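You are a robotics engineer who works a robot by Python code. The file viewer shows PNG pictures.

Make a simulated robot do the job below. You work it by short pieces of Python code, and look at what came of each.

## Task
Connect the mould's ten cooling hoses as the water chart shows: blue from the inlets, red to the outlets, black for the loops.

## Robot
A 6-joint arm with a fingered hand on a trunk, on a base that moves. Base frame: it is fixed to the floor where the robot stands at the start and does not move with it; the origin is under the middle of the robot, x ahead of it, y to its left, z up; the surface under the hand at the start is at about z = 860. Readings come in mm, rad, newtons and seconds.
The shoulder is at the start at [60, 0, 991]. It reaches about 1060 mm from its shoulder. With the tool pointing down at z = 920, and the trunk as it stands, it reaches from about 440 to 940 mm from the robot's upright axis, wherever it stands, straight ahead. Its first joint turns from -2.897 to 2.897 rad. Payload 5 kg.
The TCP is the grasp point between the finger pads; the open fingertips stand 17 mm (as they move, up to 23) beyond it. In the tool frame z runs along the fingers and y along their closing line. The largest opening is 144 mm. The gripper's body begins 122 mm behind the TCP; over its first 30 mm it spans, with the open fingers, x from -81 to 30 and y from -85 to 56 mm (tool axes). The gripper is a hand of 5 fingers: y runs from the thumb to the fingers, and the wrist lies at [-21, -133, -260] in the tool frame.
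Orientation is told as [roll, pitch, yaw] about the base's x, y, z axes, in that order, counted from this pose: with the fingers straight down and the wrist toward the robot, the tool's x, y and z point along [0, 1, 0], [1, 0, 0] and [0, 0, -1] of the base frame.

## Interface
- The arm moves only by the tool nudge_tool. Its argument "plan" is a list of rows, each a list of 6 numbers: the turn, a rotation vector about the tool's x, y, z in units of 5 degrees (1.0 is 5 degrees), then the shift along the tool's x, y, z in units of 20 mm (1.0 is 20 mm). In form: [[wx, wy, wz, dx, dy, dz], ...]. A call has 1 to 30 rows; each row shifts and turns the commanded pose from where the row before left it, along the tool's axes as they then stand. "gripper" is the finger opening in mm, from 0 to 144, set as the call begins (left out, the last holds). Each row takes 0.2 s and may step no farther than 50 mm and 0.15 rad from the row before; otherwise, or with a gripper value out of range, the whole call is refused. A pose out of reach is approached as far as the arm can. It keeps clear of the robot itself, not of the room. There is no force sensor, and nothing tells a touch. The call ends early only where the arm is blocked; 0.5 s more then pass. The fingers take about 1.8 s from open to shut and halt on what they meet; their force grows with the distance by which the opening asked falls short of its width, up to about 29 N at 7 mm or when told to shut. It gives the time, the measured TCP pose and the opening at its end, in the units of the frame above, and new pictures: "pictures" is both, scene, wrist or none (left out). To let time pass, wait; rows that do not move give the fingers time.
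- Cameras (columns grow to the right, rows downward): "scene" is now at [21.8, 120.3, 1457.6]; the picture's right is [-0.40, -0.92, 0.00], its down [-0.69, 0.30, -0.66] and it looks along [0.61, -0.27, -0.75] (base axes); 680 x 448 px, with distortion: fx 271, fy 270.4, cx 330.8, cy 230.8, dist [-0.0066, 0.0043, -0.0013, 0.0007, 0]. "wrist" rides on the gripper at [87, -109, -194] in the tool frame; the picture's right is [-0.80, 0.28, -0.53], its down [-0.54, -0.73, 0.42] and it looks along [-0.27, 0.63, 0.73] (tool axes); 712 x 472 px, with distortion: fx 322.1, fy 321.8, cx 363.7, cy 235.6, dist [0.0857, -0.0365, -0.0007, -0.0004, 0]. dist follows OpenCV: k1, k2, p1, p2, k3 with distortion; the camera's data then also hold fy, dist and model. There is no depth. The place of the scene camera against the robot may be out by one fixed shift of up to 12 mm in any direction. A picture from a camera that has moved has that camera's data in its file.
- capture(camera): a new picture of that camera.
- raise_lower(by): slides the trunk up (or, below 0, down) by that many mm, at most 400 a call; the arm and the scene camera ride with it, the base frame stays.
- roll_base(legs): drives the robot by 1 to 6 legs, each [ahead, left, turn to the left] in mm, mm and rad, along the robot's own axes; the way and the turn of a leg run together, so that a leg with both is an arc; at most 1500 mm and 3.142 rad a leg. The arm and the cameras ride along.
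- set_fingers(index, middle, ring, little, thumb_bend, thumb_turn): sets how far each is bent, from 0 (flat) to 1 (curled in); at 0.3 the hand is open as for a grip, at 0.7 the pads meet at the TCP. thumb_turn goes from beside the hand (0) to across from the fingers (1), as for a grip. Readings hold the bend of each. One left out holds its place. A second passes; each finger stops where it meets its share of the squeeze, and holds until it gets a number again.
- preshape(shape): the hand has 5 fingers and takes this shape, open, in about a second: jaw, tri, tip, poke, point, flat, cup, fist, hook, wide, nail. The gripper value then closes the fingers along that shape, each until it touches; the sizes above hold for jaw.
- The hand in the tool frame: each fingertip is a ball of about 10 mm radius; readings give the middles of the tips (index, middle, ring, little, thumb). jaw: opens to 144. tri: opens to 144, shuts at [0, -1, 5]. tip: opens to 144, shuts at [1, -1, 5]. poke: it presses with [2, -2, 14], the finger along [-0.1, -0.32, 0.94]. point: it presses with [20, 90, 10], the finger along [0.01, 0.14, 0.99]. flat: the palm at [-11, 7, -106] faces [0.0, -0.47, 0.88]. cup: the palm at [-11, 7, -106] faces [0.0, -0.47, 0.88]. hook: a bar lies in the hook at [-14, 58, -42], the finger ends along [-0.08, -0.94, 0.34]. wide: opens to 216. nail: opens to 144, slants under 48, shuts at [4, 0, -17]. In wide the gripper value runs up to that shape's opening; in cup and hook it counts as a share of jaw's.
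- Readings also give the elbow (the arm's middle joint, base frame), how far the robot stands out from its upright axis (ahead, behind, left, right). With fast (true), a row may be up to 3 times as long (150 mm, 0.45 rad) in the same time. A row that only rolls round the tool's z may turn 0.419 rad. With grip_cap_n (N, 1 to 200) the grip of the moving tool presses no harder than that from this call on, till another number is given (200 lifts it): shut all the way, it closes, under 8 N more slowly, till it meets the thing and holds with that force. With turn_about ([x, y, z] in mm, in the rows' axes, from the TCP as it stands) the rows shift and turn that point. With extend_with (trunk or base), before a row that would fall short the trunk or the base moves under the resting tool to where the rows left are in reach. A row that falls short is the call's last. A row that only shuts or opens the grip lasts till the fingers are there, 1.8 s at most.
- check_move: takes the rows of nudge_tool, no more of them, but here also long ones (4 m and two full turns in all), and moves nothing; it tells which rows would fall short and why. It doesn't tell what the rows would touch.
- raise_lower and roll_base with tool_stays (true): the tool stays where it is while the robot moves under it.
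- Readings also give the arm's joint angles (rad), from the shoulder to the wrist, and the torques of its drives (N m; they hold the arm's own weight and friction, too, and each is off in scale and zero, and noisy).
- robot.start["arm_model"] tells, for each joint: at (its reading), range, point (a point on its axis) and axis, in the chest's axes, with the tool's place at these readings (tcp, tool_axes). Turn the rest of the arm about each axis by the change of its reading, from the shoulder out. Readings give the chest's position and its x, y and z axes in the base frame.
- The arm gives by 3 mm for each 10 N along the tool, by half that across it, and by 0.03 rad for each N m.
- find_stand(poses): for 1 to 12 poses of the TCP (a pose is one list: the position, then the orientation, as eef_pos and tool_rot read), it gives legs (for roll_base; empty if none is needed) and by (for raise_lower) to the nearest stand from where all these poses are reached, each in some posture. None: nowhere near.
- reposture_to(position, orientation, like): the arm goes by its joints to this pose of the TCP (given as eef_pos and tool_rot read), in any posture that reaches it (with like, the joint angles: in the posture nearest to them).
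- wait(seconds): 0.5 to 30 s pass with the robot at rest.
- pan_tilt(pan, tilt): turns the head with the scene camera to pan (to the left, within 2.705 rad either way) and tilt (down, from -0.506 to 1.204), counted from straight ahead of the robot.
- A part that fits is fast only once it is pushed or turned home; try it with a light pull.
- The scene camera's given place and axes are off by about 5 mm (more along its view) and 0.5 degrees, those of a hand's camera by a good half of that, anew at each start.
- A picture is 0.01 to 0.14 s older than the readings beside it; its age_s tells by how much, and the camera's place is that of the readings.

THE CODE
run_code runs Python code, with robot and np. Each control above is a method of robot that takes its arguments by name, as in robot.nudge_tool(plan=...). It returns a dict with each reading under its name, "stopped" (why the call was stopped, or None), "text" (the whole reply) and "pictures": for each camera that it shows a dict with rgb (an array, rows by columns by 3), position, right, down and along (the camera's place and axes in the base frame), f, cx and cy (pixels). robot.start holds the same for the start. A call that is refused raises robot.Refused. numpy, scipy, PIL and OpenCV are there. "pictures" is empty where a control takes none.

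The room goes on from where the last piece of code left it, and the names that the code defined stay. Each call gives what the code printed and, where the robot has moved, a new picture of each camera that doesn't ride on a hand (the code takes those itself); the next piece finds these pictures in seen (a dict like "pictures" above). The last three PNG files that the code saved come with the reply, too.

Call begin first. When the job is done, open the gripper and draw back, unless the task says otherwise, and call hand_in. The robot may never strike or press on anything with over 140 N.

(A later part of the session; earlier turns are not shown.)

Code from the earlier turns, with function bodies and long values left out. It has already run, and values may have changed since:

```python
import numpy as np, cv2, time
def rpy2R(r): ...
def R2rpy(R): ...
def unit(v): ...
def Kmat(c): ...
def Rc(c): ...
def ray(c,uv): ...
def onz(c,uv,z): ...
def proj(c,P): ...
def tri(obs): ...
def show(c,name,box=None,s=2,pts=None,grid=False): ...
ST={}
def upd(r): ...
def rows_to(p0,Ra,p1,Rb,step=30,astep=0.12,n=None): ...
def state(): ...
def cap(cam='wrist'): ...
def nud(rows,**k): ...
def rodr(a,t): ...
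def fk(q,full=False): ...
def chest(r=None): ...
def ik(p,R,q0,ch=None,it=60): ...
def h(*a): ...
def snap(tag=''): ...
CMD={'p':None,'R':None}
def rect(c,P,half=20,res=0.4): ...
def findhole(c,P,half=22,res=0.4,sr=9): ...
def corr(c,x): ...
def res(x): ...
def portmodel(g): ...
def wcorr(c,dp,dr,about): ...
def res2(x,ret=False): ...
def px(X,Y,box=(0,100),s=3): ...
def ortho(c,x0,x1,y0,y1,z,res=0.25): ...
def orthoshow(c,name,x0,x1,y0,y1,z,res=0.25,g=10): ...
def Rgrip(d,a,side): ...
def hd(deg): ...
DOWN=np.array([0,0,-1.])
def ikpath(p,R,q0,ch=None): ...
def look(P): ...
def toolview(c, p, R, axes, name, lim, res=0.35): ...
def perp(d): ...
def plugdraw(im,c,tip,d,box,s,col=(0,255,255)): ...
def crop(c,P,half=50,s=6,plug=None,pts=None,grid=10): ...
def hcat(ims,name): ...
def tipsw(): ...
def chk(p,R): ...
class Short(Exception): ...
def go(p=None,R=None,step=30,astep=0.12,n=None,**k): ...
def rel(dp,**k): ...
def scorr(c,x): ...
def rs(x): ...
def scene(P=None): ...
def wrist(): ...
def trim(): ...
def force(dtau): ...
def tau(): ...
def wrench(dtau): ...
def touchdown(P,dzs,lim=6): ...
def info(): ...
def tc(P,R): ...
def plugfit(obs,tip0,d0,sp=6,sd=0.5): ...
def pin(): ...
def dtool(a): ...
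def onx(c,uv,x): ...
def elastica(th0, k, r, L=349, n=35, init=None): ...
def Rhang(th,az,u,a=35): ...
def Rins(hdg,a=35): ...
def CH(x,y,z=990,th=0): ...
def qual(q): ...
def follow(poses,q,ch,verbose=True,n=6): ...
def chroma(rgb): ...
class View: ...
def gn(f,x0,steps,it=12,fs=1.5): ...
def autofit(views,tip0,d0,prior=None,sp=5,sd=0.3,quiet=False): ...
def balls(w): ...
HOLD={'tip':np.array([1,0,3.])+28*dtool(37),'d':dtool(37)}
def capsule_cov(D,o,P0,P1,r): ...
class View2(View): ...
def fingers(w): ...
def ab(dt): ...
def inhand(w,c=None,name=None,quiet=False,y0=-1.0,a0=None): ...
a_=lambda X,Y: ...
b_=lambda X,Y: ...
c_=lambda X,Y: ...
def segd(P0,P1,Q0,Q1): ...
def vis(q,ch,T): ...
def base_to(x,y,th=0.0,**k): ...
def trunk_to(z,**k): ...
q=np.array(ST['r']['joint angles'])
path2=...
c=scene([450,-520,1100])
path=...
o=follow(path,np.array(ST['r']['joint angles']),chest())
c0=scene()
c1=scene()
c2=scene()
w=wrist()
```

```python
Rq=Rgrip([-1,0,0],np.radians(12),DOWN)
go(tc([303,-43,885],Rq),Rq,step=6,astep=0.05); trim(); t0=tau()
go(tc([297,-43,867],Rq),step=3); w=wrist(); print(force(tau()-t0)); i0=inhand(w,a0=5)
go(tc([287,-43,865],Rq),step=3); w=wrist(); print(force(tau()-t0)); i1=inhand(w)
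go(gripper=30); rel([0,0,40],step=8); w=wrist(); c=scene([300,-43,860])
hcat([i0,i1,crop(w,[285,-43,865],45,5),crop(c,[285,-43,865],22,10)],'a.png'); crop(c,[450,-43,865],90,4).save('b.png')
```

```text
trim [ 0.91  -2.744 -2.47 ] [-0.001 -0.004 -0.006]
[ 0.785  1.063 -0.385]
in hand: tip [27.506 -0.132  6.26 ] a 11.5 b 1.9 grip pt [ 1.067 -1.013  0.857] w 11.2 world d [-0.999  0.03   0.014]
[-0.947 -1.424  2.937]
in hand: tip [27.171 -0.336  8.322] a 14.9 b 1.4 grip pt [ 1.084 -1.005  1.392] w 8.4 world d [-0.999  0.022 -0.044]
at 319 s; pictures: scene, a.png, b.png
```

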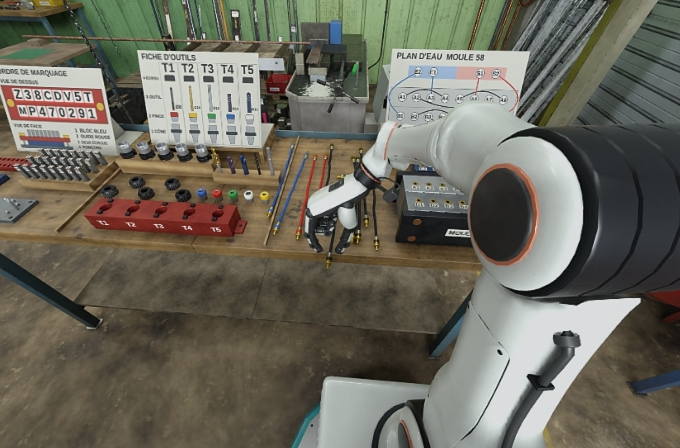

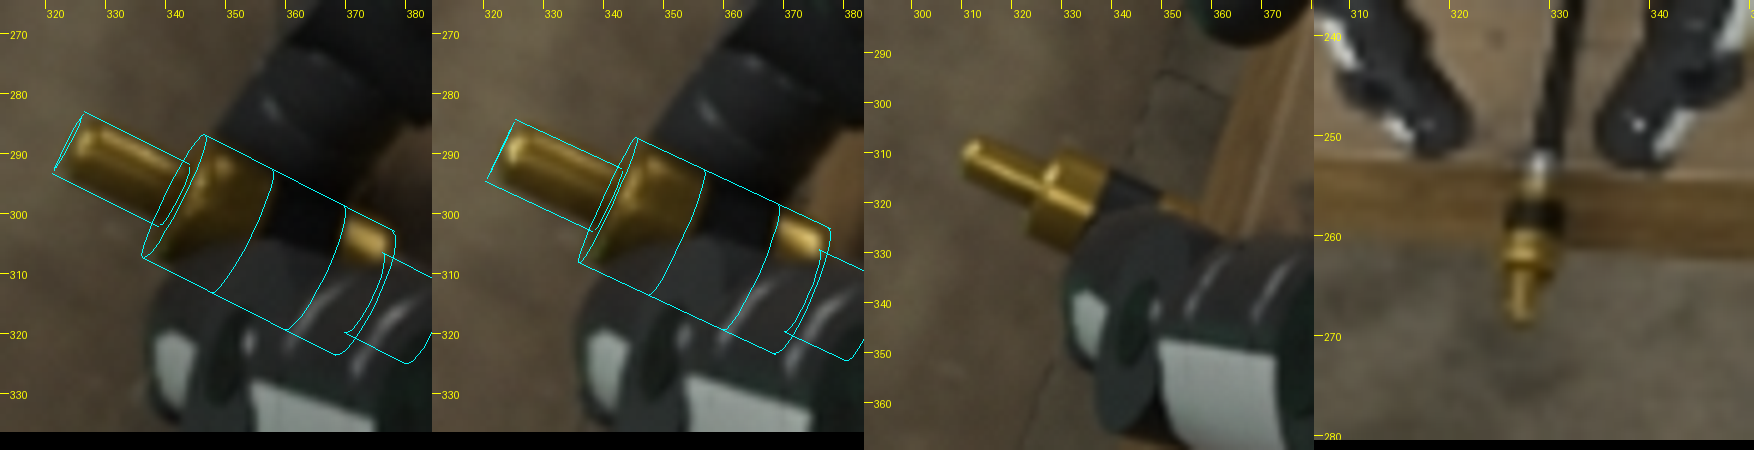

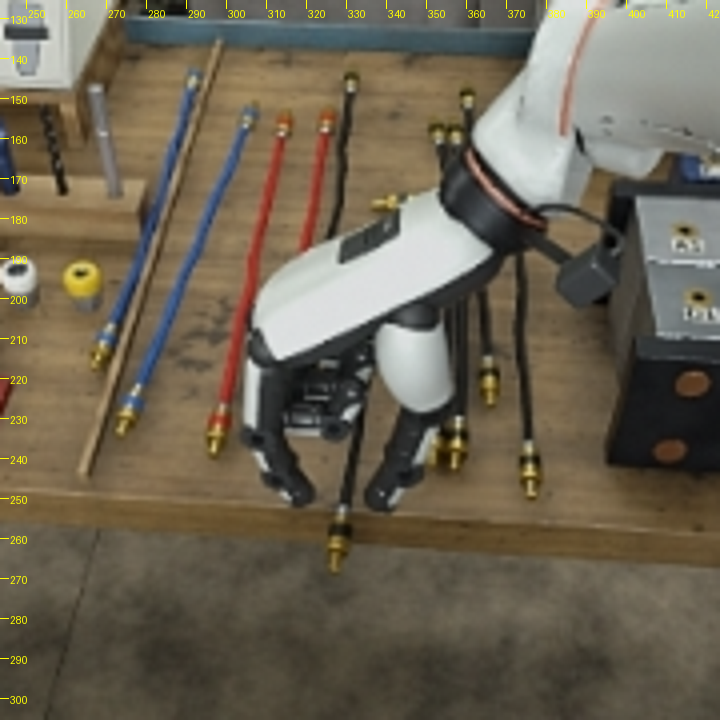

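```python
r=upd(robot.preshape(shape='tri')); go(gripper=34); info(); print(ST['r']['fingertips'])
def fingers(w):
    f=lambda v:w['p']+w['R']@np.array(v,float); T=w['tips']; th=T[4]; out=[(f(th),f(th+[3,-14,-30]),10.7),(f(T[0]),f(T[0]+[3,17,-24]),9.5)]
    if T[1][2]>-20: out.append((f(T[1]),f(T[1]+[0,17,-24]),9.5))
    return out
def fitplug(cams,t0,d0,w=None,prior=None,name='a.png',smax=46,**k):
    t0=np.array(t0,float); d0=unit(d0)
    for i in range(3):
        V=[View2(c,t0,d0,smax=smax,sig=1.4 if 'tips' in c else 1.2,pad=(7 if i==0 else 4) if 'tips' in c else (4 if i==0 else 2)).setup(fingers(c) if 'tips' in c else (fingers(w) if w else [])) for c in cams]
        t0,d0=autofit(V,t0,d0,prior,quiet=i<2,**k)
    hcat([crop(c,t0-22*d0,36,6,(t0,d0)) if 'tips' in c else crop(c,t0-22*d0,18,12,(t0,d0)) for c in cams],name)
    return t0,d0
go(tc([287,-43,895],Rq)); w=wrist(); c=scene()
tip,d=fitplug([w,c],[262,-43,856],[-1,0,-0.25],w)
```

```text
w 33.7 idx [11.7, 25.6, 4.3] th [-0.8, -26.1, 4.1] bend [0.61, 0.61, 0.95, 0.96, 0.6, 1.0]
[[11.7, 25.6, 4.3], [-12.0, 26.7, 5.7], [-35.3, -9.5, -79.0], [-51.2, -10.6, -87.6], [-0.8, -26.1, 4.1]]
fit tip [260.018 -38.711 859.174] d [-0.994  0.045 -0.099] rms 0.53 sd [0.244 0.541 1.083 0.019 0.037]
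at 323 s; pictures: scene, a.png
```

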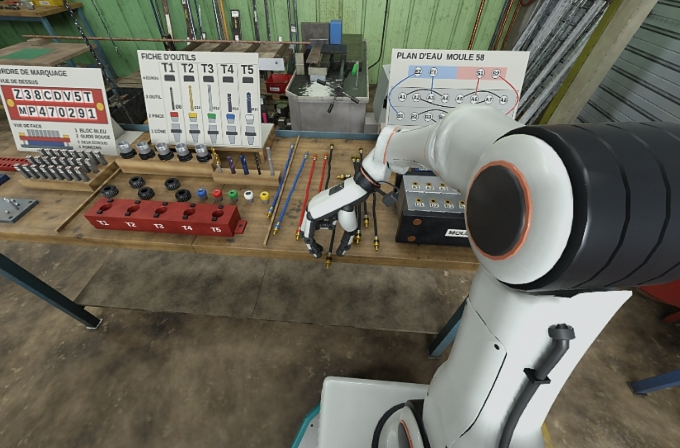

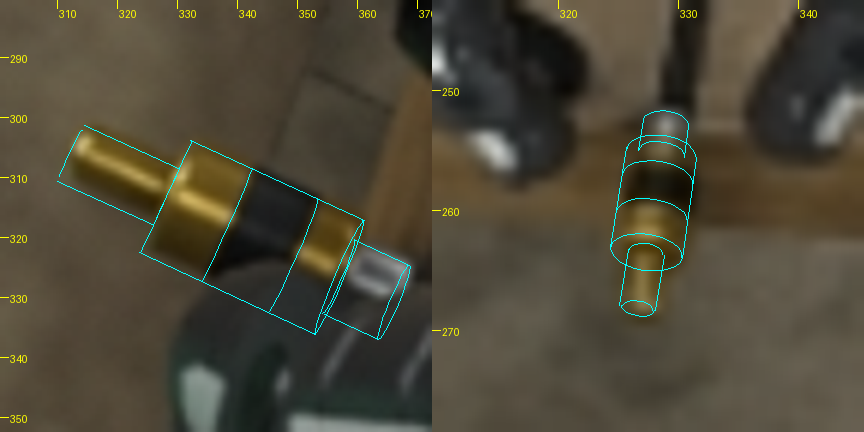

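```python
TRI=np.array([0,0,3.5])
def tcg(P,R,C=None): return np.array(P,float)-R@(TRI if C is None else C)
Rt=Rgrip(d,np.radians(8),DOWN); g=tip-27*d
go(tcg(g+[0,0,20],Rt),Rt); trim(); t0=tau(); go(tcg(g,Rt),step=5); print(force(tau()-t0))
go(gripper=0); info(); print(ST['r']['fingertips'][1]); w=wrist(); i0=crop(w,w['p'],45,5)
rel([-9,0,-1.5],step=3); go(gripper=34); w=wrist(); c=scene(); tip,d=fitplug([w,c],tip+[-9,0,-3],d,w,name='b.png'); i0.save('a.png')
```

```text
trim [0.053 1.982 1.608] [-0.007  0.005  0.003]
[ 2.042  1.247 -2.939]
w 11.1 idx [12.2, 14.8, 6.3] th [0.3, -15.9, 4.2] bend [0.67, 0.68, 0.96, 0.98, 0.67, 1.0]
[-11.8, 15.0, 5.2]
fit tip [254.651 -37.003 856.268] d [-0.983  0.092 -0.158] rms 0.36 sd [0.371 0.446 0.789 0.014 0.023]
at 330 s; pictures: scene, b.png, a.png
```

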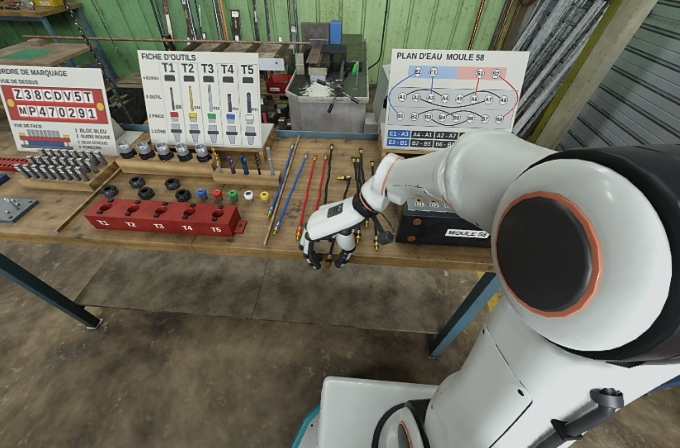

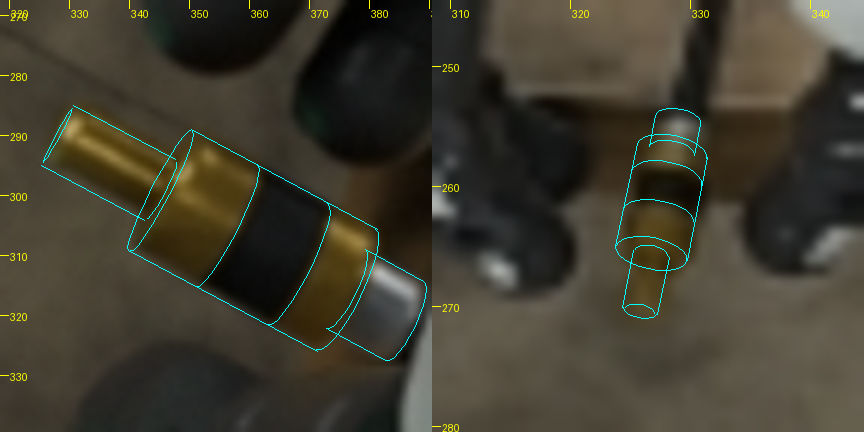

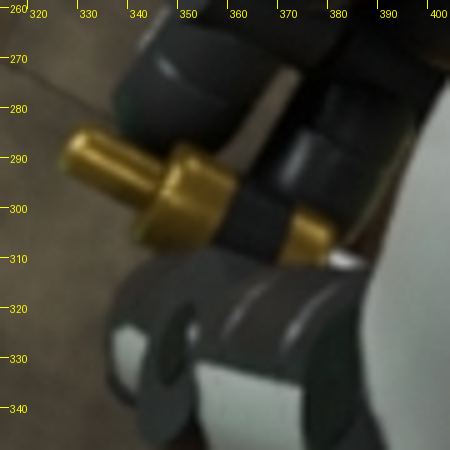

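```python
TRI=np.array([0,0,4.0]); Rt=Rgrip(d,np.radians(11),DOWN); g=tip-33*d; t0=tau()
go(tcg(g,Rt),Rt,step=4,astep=0.04); print(force(tau()-t0)); go(gripper=0); info(); print(ST['r']['fingertips'][1])
def inhand(w,c=None,name=None,quiet=False,y0=-1.0,a0=None,s0=27):
    if a0 is not None: HOLD['d']=dtool(a0); HOLD['tip']=np.array([1,y0,3.5])+s0*HOLD['d']
    t0=w['p']+w['R']@HOLD['tip']; d0=w['R']@HOLD['d']
    def prior(t,d):
        tt=w['R'].T@(t-w['p']); dt=w['R'].T@d; g=tt-dt*((tt-[0,0,4])@dt); return [(g[1]-y0)/0.1]
    for k in range(2):
        V=[View2(w,t0,d0,smax=42,sig=1.4,pad=5-k).setup(fingers(w))]
        if c is not None: V.append(View2(c,t0,d0,smax=42,sig=1.2,pad=2).setup(fingers(w)))
        t0,d0=autofit(V,t0,d0,prior,quiet=True)
    tt=w['R'].T@(t0-w['p']); dt=w['R'].T@d0; HOLD['tip'],HOLD['d']=tt,dt; s_=(tt-[0,0,4])@dt
    if not quiet: print('in hand: tip',tt,'a %.1f b %.1f'%ab(dt),'s %.1f'%s_,'grip pt',tt-s_*dt,'w',ST['r']['grip_width'],'world d',d0)
    ims=[crop(w,t0-20*d0,36,6,(t0,d0))]+([crop(c,t0-20*d0,18,12,(t0,d0))] if c is not None else [])
    return hcat(ims,name)
rel([0,0,15],step=4); i0=inhand(wrist(),a0=11,s0=33)
path=[([320,-45,960],Rhang(100,0,-5,11)),([370,-50,1080],Rhang(115,0,-30,11)),([450,-40,1180],Rhang(125,0,-60,11)),([480,-20,1290],Rhang(125,0,-85,11))]
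o=follow(path,np.array(ST['r']['joint angles']),chest())
for p_,R_ in path[:2]: go(p_,R_,step=10,astep=0.05)
i1=inhand(wrist())
for p_,R_ in path[2:]: go(p_,R_,step=10,astep=0.05)
upd(robot.wait(seconds=2)); i2=inhand(wrist()); c=scene([480,-60,1100]); hcat([i0,i1,i2,crop(c,[480,-60,1100],108,2)],'a.png')
```

```text
[-2.441  0.888 -1.323]
w 9.4 idx [13.0, 11.9, 6.2] th [-0.2, -18.3, 3.9] bend [0.69, 0.7, 0.97, 0.98, 0.66, 1.0]
[-12.1, 10.5, 5.6]
in hand: tip [31.766 -5.209 11.445] a 12.3 b -7.3 s 33.0 grip pt [-0.235 -1.011  4.47 ] w 4.8 world d [-0.982 -0.041 -0.187]
[320 -45 960] [-0.09  0.28  1.69  0.17  1.73 -2.  ] sv 0.49 lim 0.50 err 0.000 elbow [  30. -223. 1319.] wr [ 421. -188. 1195.]
[ 370  -50 1080] [ 0.03  0.31  1.44  0.23  1.92 -1.56] sv 0.45 lim 0.92 err 0.000 elbow [  40. -239. 1315.] wr [ 451. -251. 1278.]
[ 450  -40 1180] [ 0.09  0.27  1.34  0.48  1.66 -0.94] sv 0.46 lim 0.97 err 0.000 elbow [  26. -246. 1321.] wr [ 436. -282. 1345.]
[ 480  -20 1290] [-0.    0.1   1.27  0.39  1.32 -0.28] sv 0.48 lim 1.23 err 0.000 elbow [ -30. -235. 1338.] wr [ 365. -233. 1455.]
in hand: tip [31.726 -4.988 11.208] a 11.8 b -7.0 s 32.9 grip pt [-0.232 -0.992  4.514] w 4.5 world d [-0.849  0.34   0.404]
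in hand: tip [30.828 -4.598 12.316] a 12.4 b -6.5 s 32.2 grip pt [-0.426 -0.959  5.427] w 2.2 world d [-0.191  0.809  0.556]
at 350 s; pictures: scene, a.png
```

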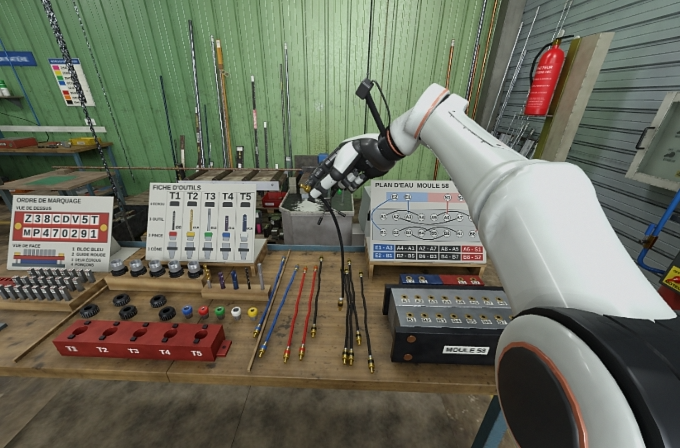

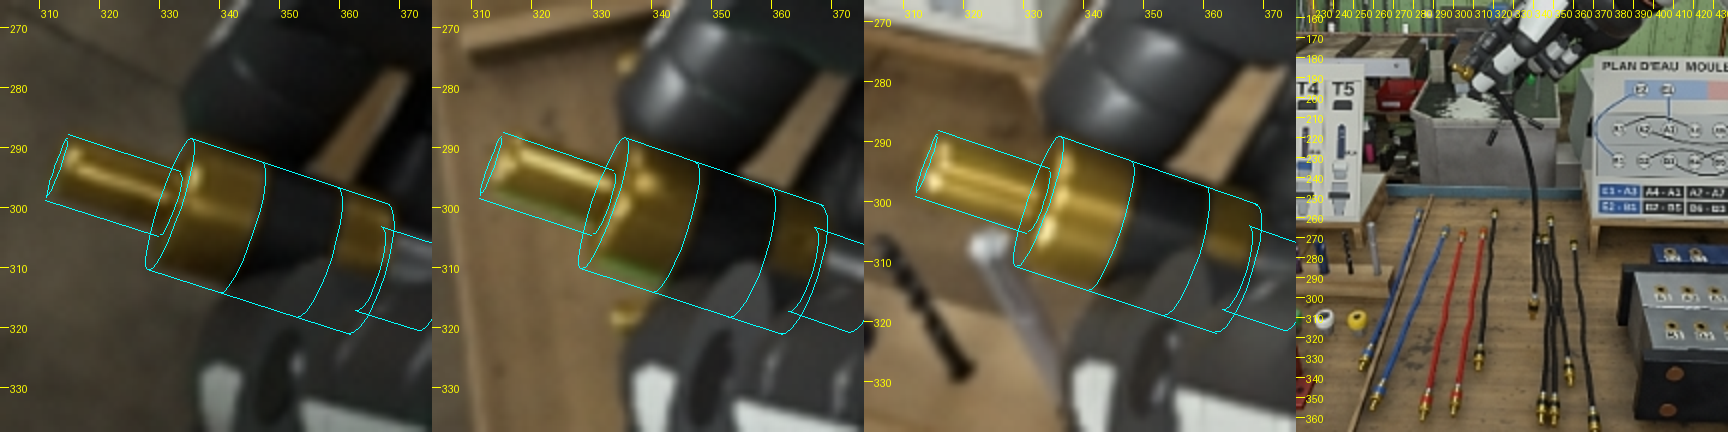

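```python
go([440,-70,1400],Rhang(115,0,-100,12),step=8,astep=0.04); upd(robot.wait(seconds=1)); info()
base_to(-250,-600); upd(robot.wait(seconds=3)); state(); info(); i0=inhand(wrist())
q=np.array(ST['r']['joint angles'])
path=[([400,-560,1370],Rhang(85,0,-100,12)),([430,-600,1300],Rhang(50,10,-85,12)),([450,-600,1250],Rhang(28,35,-100,12)),([460,-570,1200],Rhang(20,70,-135,12))]
o=follow(path,q,chest())
c=scene([450,-520,1100]); hcat([i0,crop(c,[400,-520,1200],108,3)],'a.png')
```

```text
w 2.2 idx [14.3, 10.3, 5.7] th [-3.0, -17.0, 3.8] bend [0.68, 0.69, 1.0, 1.0, 0.67, 1.0]
t 364.2 p [ 355.  -429.1 1401.5] rpy [ 0.653  0.    -0.166] w 2.2 q [-0.037  0.047  0.     0.96  -0.094  1.578  0.028] base [-247.8, -598.1, 0.002] chest [-248.1, -596.3, 992.5]
w 2.2 idx [14.3, 10.3, 5.7] th [-3.0, -17.0, 3.8] bend [0.68, 0.69, 1.0, 1.0, 0.67, 1.0]
in hand: tip [31.677 -6.813 10.754] a 12.9 b -10.5 s 33.1 grip pt [-0.032 -0.793  3.481] w 2.2 world d [-0.033  0.913  0.408]
[ 400 -560 1370] [-0.01  0.44  0.33 -0.73  2.11 -0.49] sv 0.02 lim 0.21 err 0.034 elbow [  -4. -593. 1297.] wr [ 254. -589. 1618.]
[ 430 -600 1300] [-0.15  0.09  1.13 -0.76  1.3  -0.52] sv 0.07 lim 0.34 err 0.000 elbow [-119. -585. 1342.] wr [ 248. -530. 1519.]
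[ 450 -600 1250] [-0.28 -0.09  1.68 -1.35  0.8   0.08] sv 0.39 lim 0.88 err 0.000 elbow [-180. -594. 1348.] wr [ 215. -479. 1376.]
[ 460 -570 1200] [-0.41  0.01  1.88 -2.04  1.03  0.55] sv 0.39 lim 0.69 err 0.000 elbow [-151. -579. 1346.] wr [ 217. -416. 1257.]
at 367 s; pictures: scene, a.png
```

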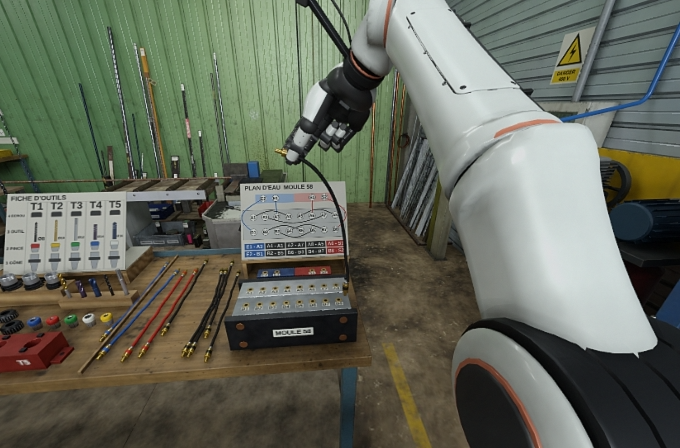

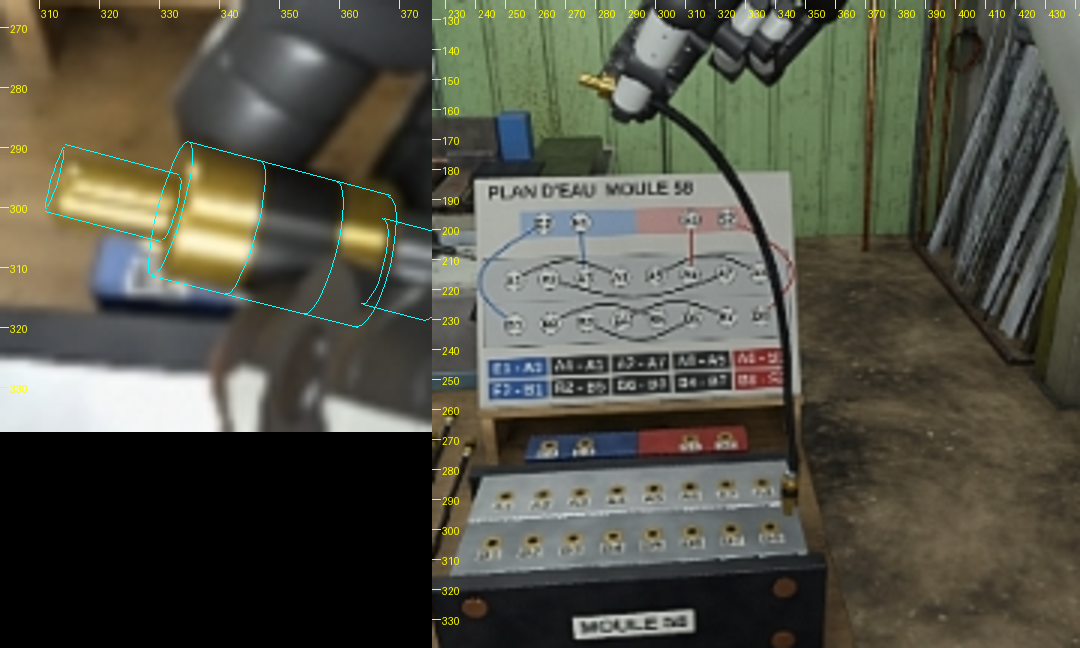

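```python
path=[([400,-580,1330],Rhang(95,0,-100,12)),([430,-620,1270],Rhang(50,10,-85,12)),([450,-620,1240],Rhang(28,35,-100,12)),([460,-600,1200],Rhang(20,70,-135,12))]
o=follow(path,np.array(ST['r']['joint angles']),chest())
for p_,R_ in path: go(p_,R_,step=8,astep=0.04)
upd(robot.wait(seconds=2)); info(); i0=inhand(wrist()); c0=scene([450,-600,1100])
trunk_to(900); trunk_to(780,tool_stays=True); state(); upd(robot.wait(seconds=1)); info(); w=wrist(); i1=inhand(w); c=scene([450,-600,1000])
hcat([i0,crop(c0,[400,-600,1100],108,3),crop(c,[400,-600,1000],108,3)],'a.png'); show(w,'b.png',s=1.5)
```

```text
[ 400 -580 1330] [ 0.13  0.2   0.84 -0.32  1.72 -0.33] sv 0.29 lim 0.80 err 0.000 elbow [ -79. -610. 1331.] wr [ 252. -652. 1573.]
[ 430 -620 1270] [-0.1   0.04  1.27 -0.7   1.18 -0.49] sv 0.30 lim 0.83 err 0.000 elbow [-135. -590. 1345.] wr [ 248. -550. 1489.]
[ 450 -620 1240] [-0.23 -0.1   1.72 -1.34  0.74  0.11] sv 0.36 lim 0.84 err 0.000 elbow [-186. -595. 1349.] wr [ 215. -499. 1366.]
[ 460 -600 1200] [-0.35 -0.03  1.91 -2.05  0.96  0.59] sv 0.37 lim 0.65 err 0.000 elbow [-160. -585. 1347.] wr [ 217. -446. 1257.]
w 0.0 idx [12.5, 1.8, 4.2] th [-1.8, -4.4, 1.5] bend [0.71, 0.71, 1.0, 1.0, 0.7, 1.0]
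in hand: tip [28.443 -4.944 12.598] a 28.0 b -7.7 s 29.6 grip pt [ 2.58  -1.004 -1.144] w 0.0 world d [ 0.236 -0.064 -0.97 ]
t 394.9 p [ 460.3 -599.3 1106.3] rpy [-1.236 -0.329  0.413] w 0.0 q [-0.351 -0.052  0.     1.649 -1.77   0.93   0.201] base [-247.8, -598.1, 0.002] chest [-247.7, -595.2, 780.0]
w 0.0 idx [12.5, 1.8, 4.2] th [-1.8, -4.4, 1.5] bend [0.71, 0.71, 1.0, 1.0, 0.7, 1.0]
in hand: tip [28.124 -3.952 14.505] a 30.4 b -5.7 s 29.8 grip pt [ 2.518 -1.005 -0.496] w 0.0 world d [ 0.282 -0.089 -0.955]
at 399 s; pictures: scene, a.png, b.png
```

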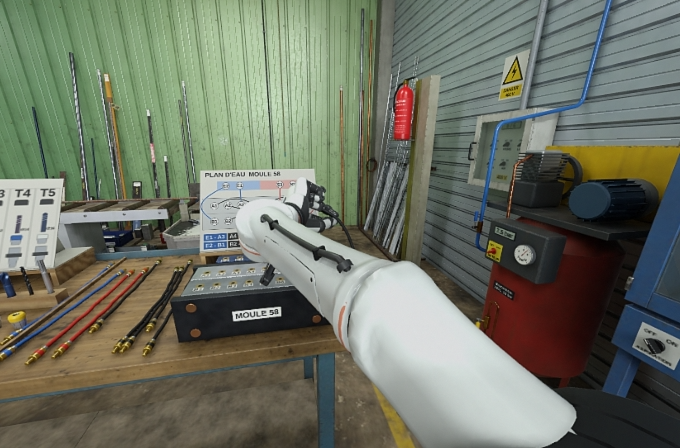

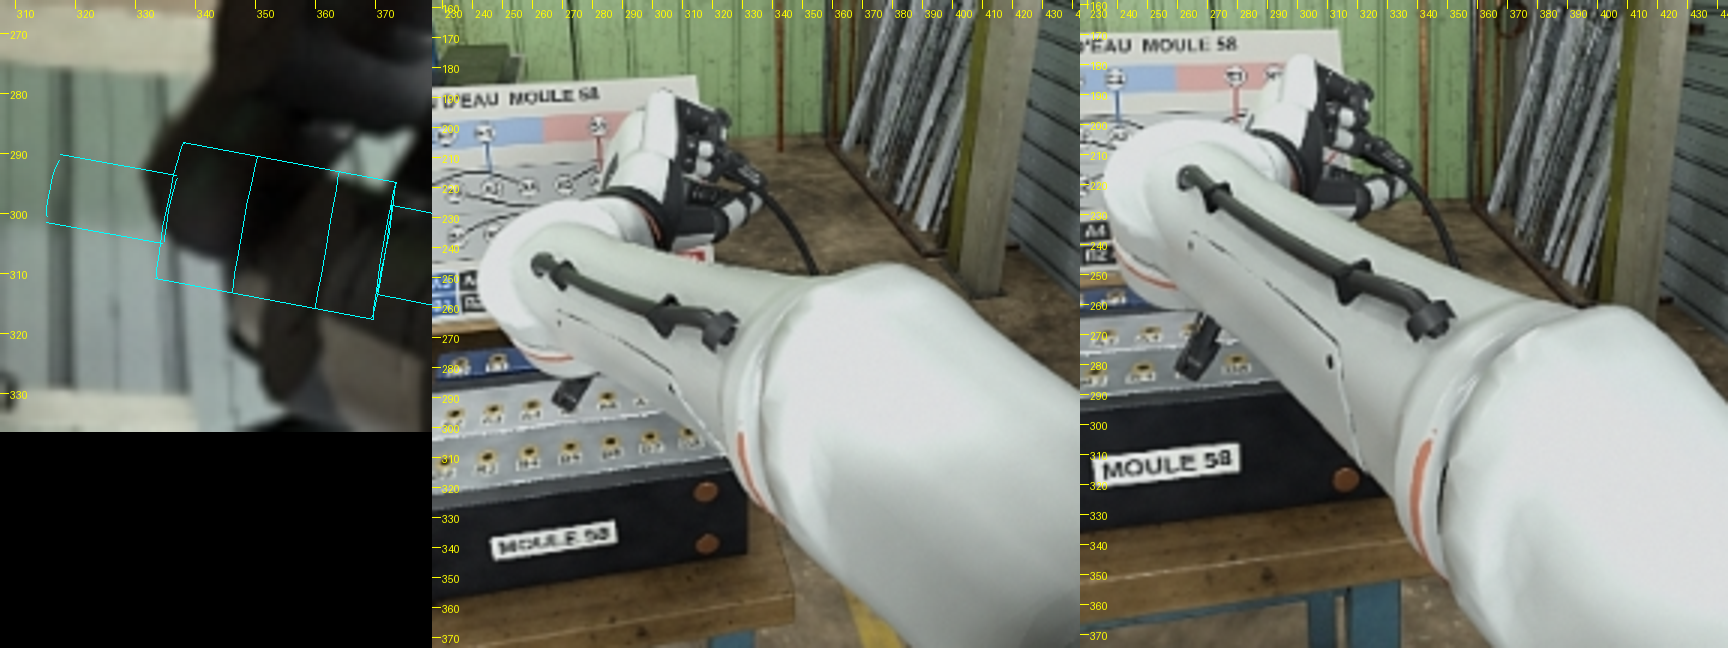

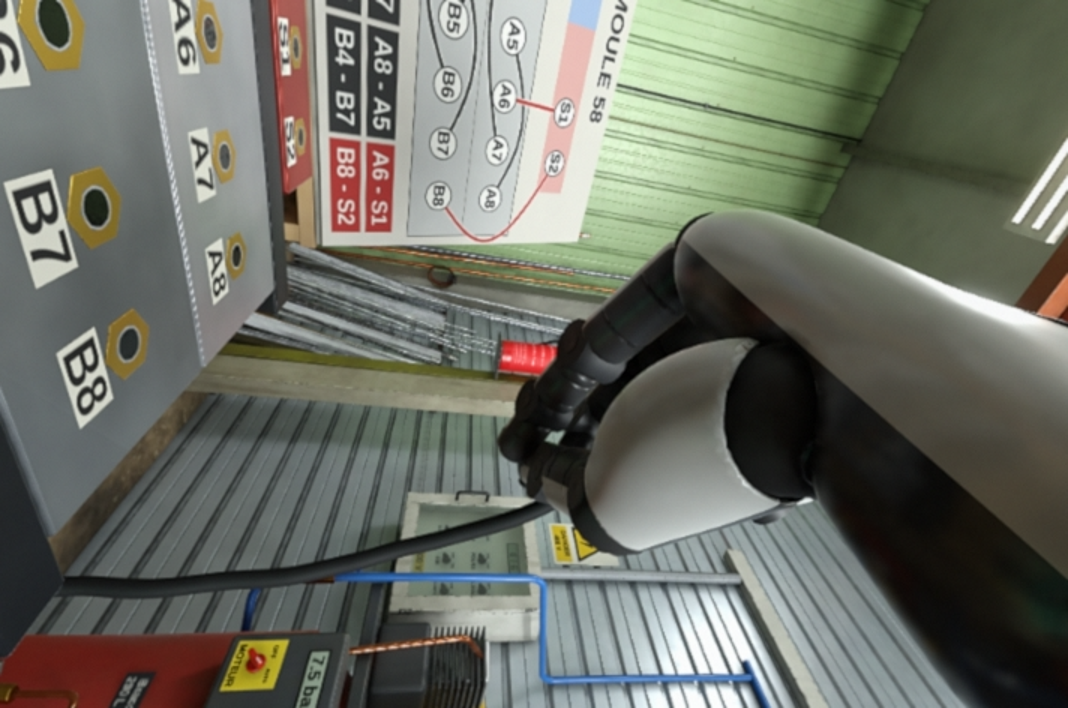

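```python
print(ST['r']['fingertips'],ST['r']['bend'])
hcat([crop(c,ST['p'],30,14,pts=tipsw()),crop(c0,ST['p']+[0,0,94],30,14)],'a.png')
im=w['rgb'].astype(float); w2=dict(w); w2['rgb']=(255*(im/255)**0.5).astype(np.uint8); show(w2,'b.png',(290,230,430,380),7,grid=10)
```

```text
[[12.5, 1.8, 4.2], [-16.2, 3.1, 3.7], [-36.4, -5.6, -92.3], [-53.0, -6.1, -100.1], [-1.8, -4.4, 1.5]] [0.71, 0.71, 1.0, 1.0, 0.7, 1.0]
at 399 s; pictures: a.png, b.png
```

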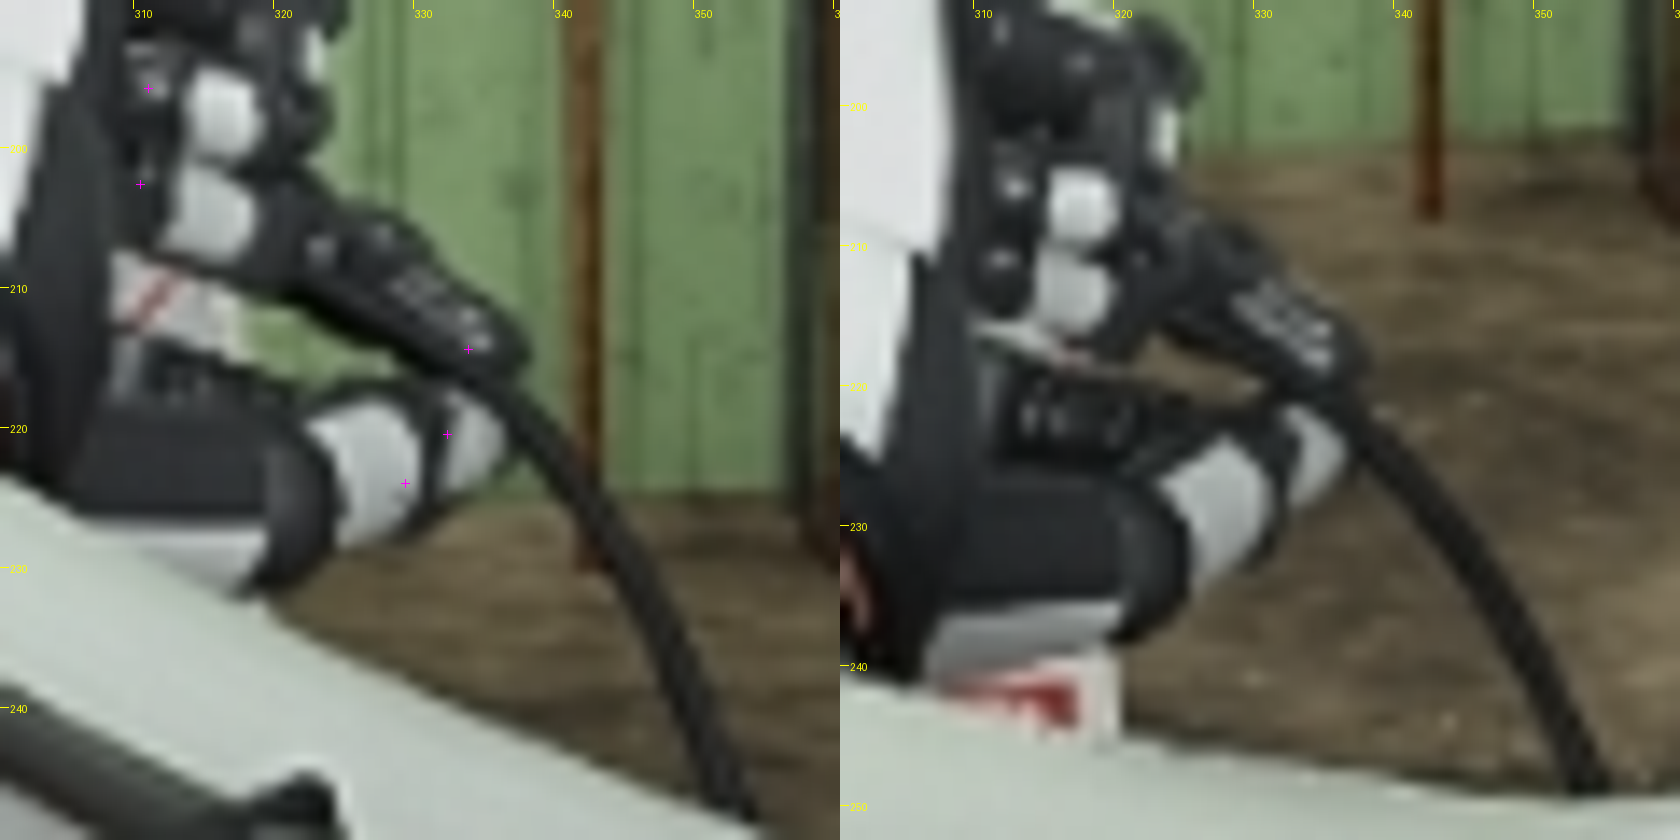

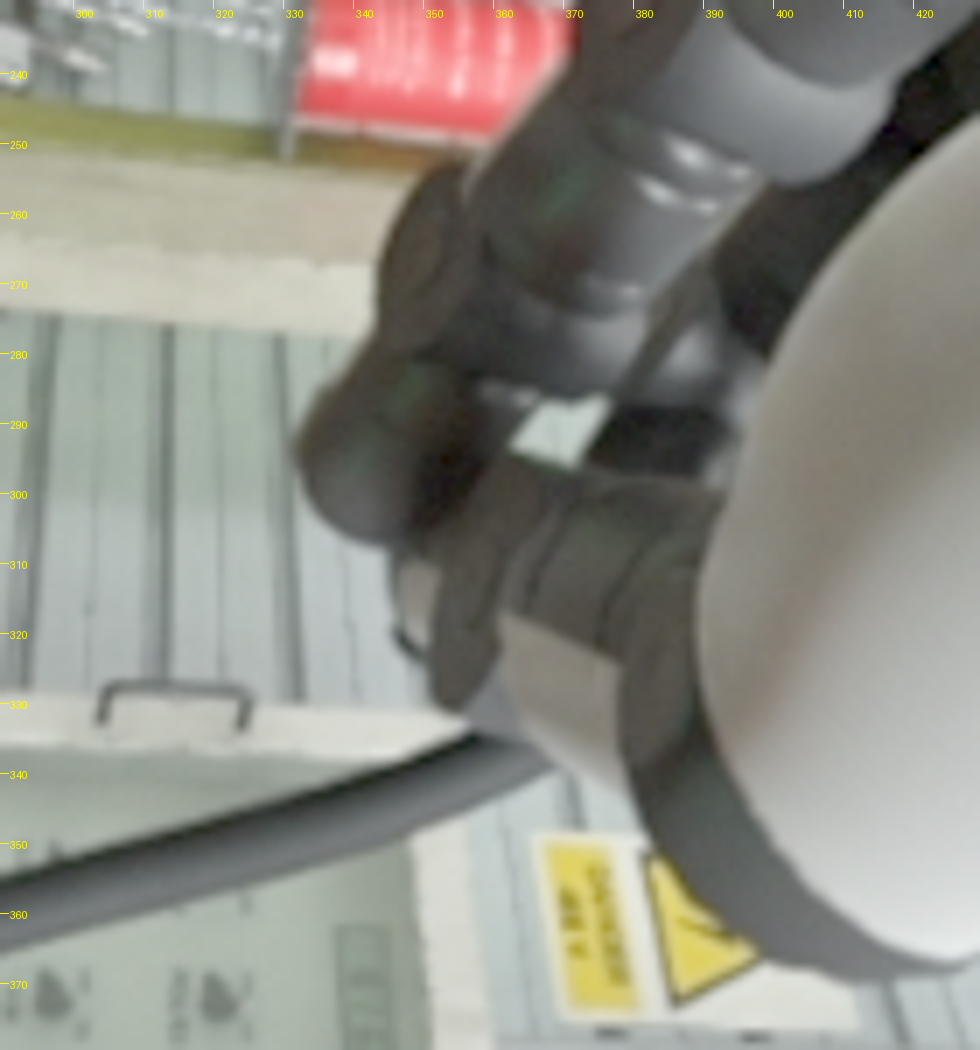

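```python
trunk_to(1060); state(); upd(robot.wait(seconds=1)); print(ST['r']['fingertips'])
c=scene([450,-650,1150]); c0=c
go([470,-560,1420],step=8); upd(robot.wait(seconds=1)); w=wrist(); c=scene()
hcat([crop(c0,[450,-650,1200],130,3),crop(c,[450,-650,1200],130,3)],'a.png'); show(w,'b.png',s=1)
```

```text
t 404.5 p [ 460.4 -600.4 1385.1] rpy [-1.236 -0.329  0.412] w 0.0 q [-0.351 -0.052  0.     1.641 -1.761  0.93   0.188] base [-247.8, -598.1, 0.002] chest [-247.5, -594.6, 1055.6]
[[12.5, 1.8, 4.2], [-16.2, 3.1, 3.7], [-36.4, -5.6, -92.3], [-53.0, -6.1, -100.1], [-1.8, -4.4, 1.5]]
at 410 s; pictures: scene, a.png, b.png
```

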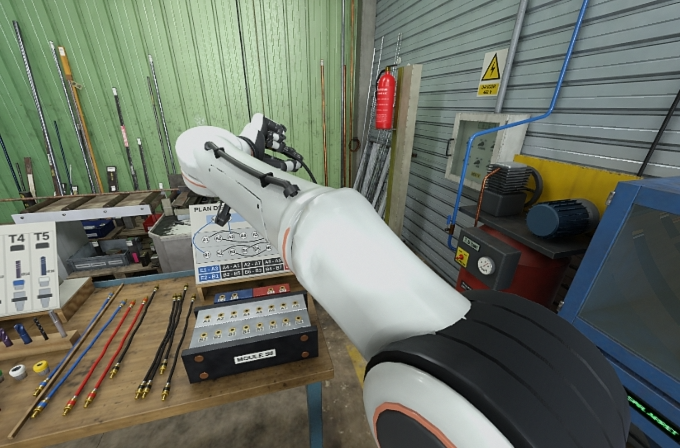

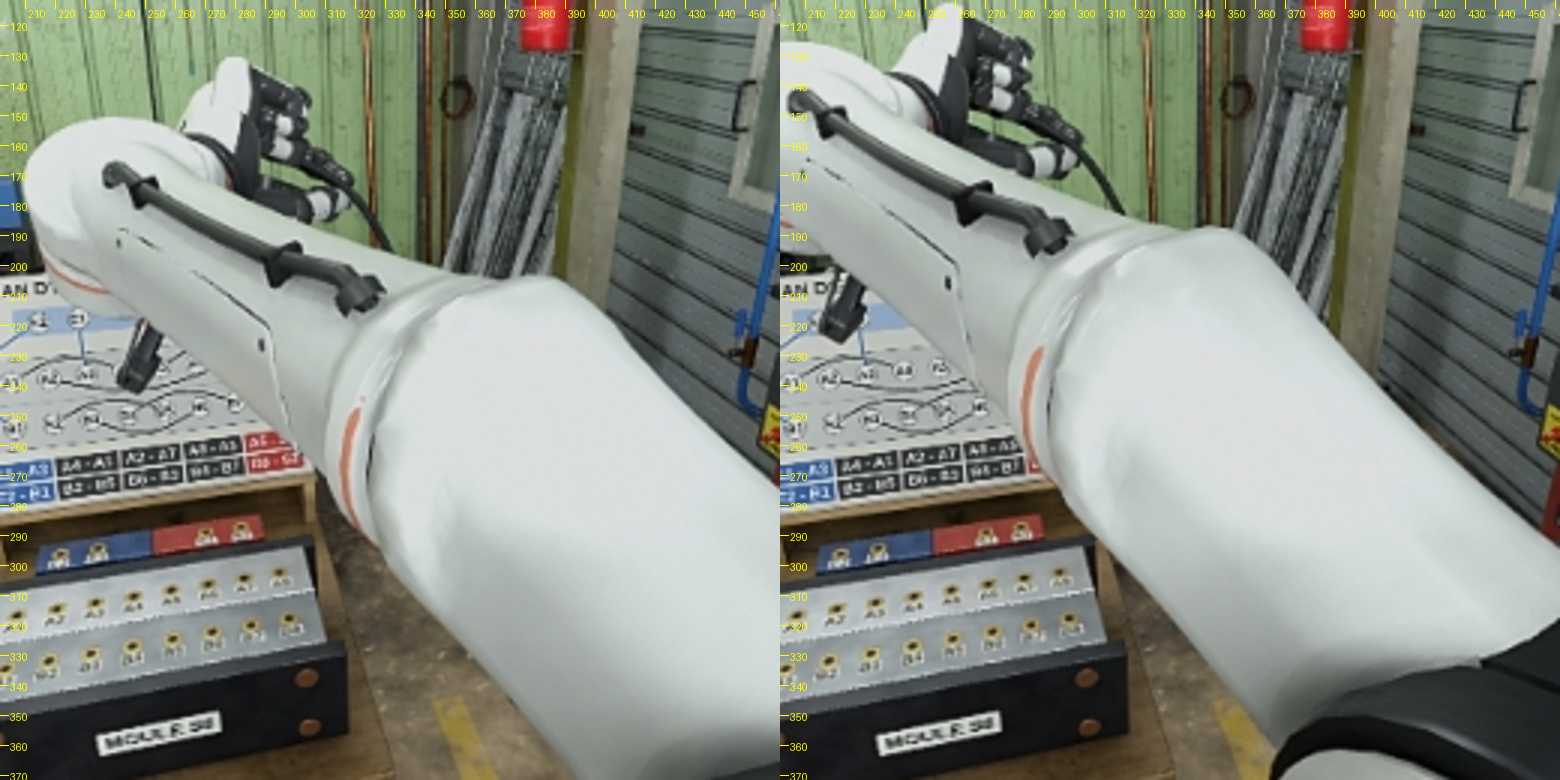

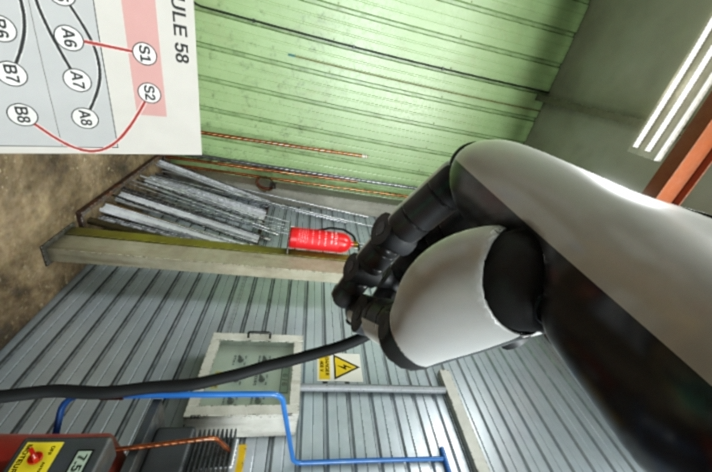

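```python
go([490,-330,1420],step=8); print(ST['r']['fingertips'])
base_to(-170,-240,tool_stays=True); state()
path=[([520,20,1400],ST['R'])]; o=follow(path,np.array(ST['r']['joint angles']),chest())
go(*path[0],step=8); upd(robot.wait(seconds=1)); state(); print(ST['r']['fingertips']); c=scene([520,-60,1150]); w=wrist()
hcat([crop(c,[520,-50,1180],130,3),show(w,None,s=1)],'a.png')
```

```text
[[12.5, 1.8, 4.2], [-16.2, 3.1, 3.7], [-36.4, -5.6, -92.3], [-53.0, -6.1, -100.1], [-1.8, -4.4, 1.5]]
t 424.4 p [ 488.8 -332.3 1419.3] rpy [-1.236 -0.33   0.412] w 0.0 q [-0.178 -0.23   0.     1.731 -1.58   0.74   0.082] base [-169.8, -243.4, 0.004] chest [-172.0, -241.6, 1055.9]
[ 520   20 1400] [-0.81  0.38  1.08 -1.92  1.51 -0.12] sv 0.42 lim 0.88 err 0.000 elbow [   2. -119. 1370.] wr [ 278.  175. 1457.]
t 436.4 p [ 519.7   21.4 1398.7] rpy [-1.238 -0.329  0.412] w 0.0 q [-0.819  0.38   0.     1.07  -1.922  1.515 -0.122] base [-169.8, -243.5, 0.004] chest [-171.4, -241.0, 1055.9]
[[12.5, 1.8, 4.2], [-16.2, 3.1, 3.7], [-36.4, -5.6, -92.3], [-53.0, -6.1, -100.1], [-1.9, -4.2, 1.1]]
at 438 s; pictures: scene, a.png
```

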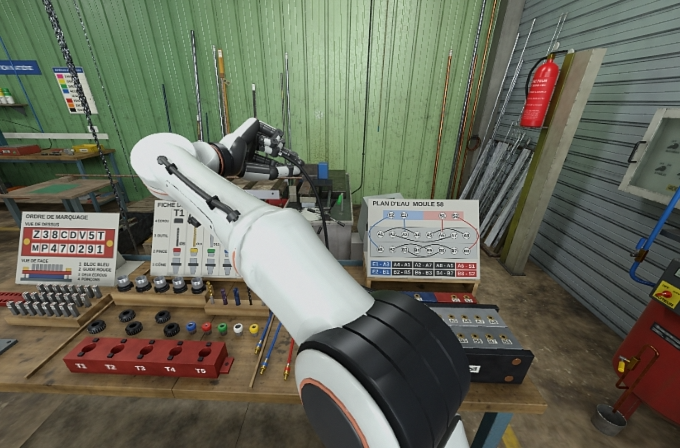

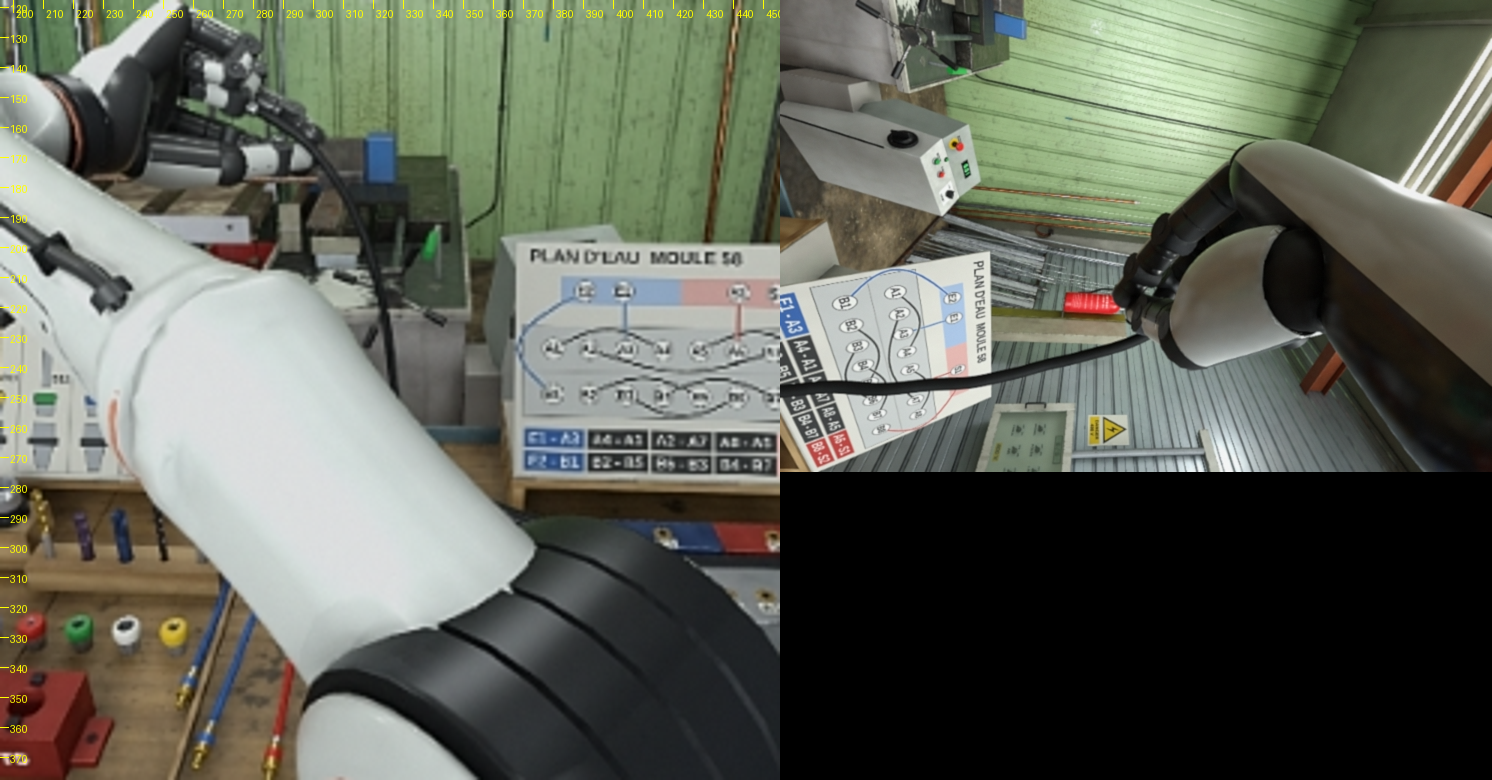

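```python
R_=ST['R']; path=[([590,40,1330],R_),([590,40,1200],R_),([520,10,1130],Rhang(35,20,-75,12)),([430,-30,1040],Rhang(65,0,-45,12)),([385,-43,950],Rhang(85,0,-15,12))]
o=follow(path,np.array(ST['r']['joint angles']),chest()); ims=[]
for i,(p_,R_) in enumerate(path):
    go(p_,R_,step=10,astep=0.05)
    if i>=2: c=scene([480,-40,950]) if i==2 else scene(); ims.append(crop(c,[480,-40,930],75,4))
hcat(ims,'a.png'); w=wrist(); show(w,'b.png',s=1.5); print(ST['r']['fingertips'])
```

```text
[ 590   40 1330] [-0.76  0.57  0.96 -1.91  1.43 -0.01] sv 0.37 lim 0.93 err 0.000 elbow [  51.  -86. 1332.] wr [ 348.  195. 1386.]
[ 590   40 1200] [-0.76  0.58  1.26 -2.03  1.42  0.33] sv 0.39 lim 0.83 err 0.000 elbow [  53.  -84. 1330.] wr [ 348.  195. 1256.]
[ 520   10 1130] [-0.65  0.18  1.72 -1.47  0.84  0.47] sv 0.41 lim 0.84 err 0.000 elbow [ -31. -179. 1397.] wr [ 287.   64. 1300.]
[ 430  -30 1040] [-0.32  0.02  1.91  0.05  0.63 -0.84] sv 0.29 lim 0.65 err 0.000 elbow [ -67. -225. 1409.] wr [ 309.  -98. 1298.]
[385 -43 950] [-0.1   0.3   1.8   0.44  1.21 -1.9 ] sv 0.36 lim 0.65 err 0.000 elbow [  31. -225. 1382.] wr [ 402. -185. 1206.]
[[13.7, 1.3, 5.1], [-12.8, 2.5, 5.3], [-35.7, -5.0, -92.8], [-53.3, -7.3, -99.5], [-0.2, -5.0, 2.8]]
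at 455 s; pictures: scene, a.png, b.png
```

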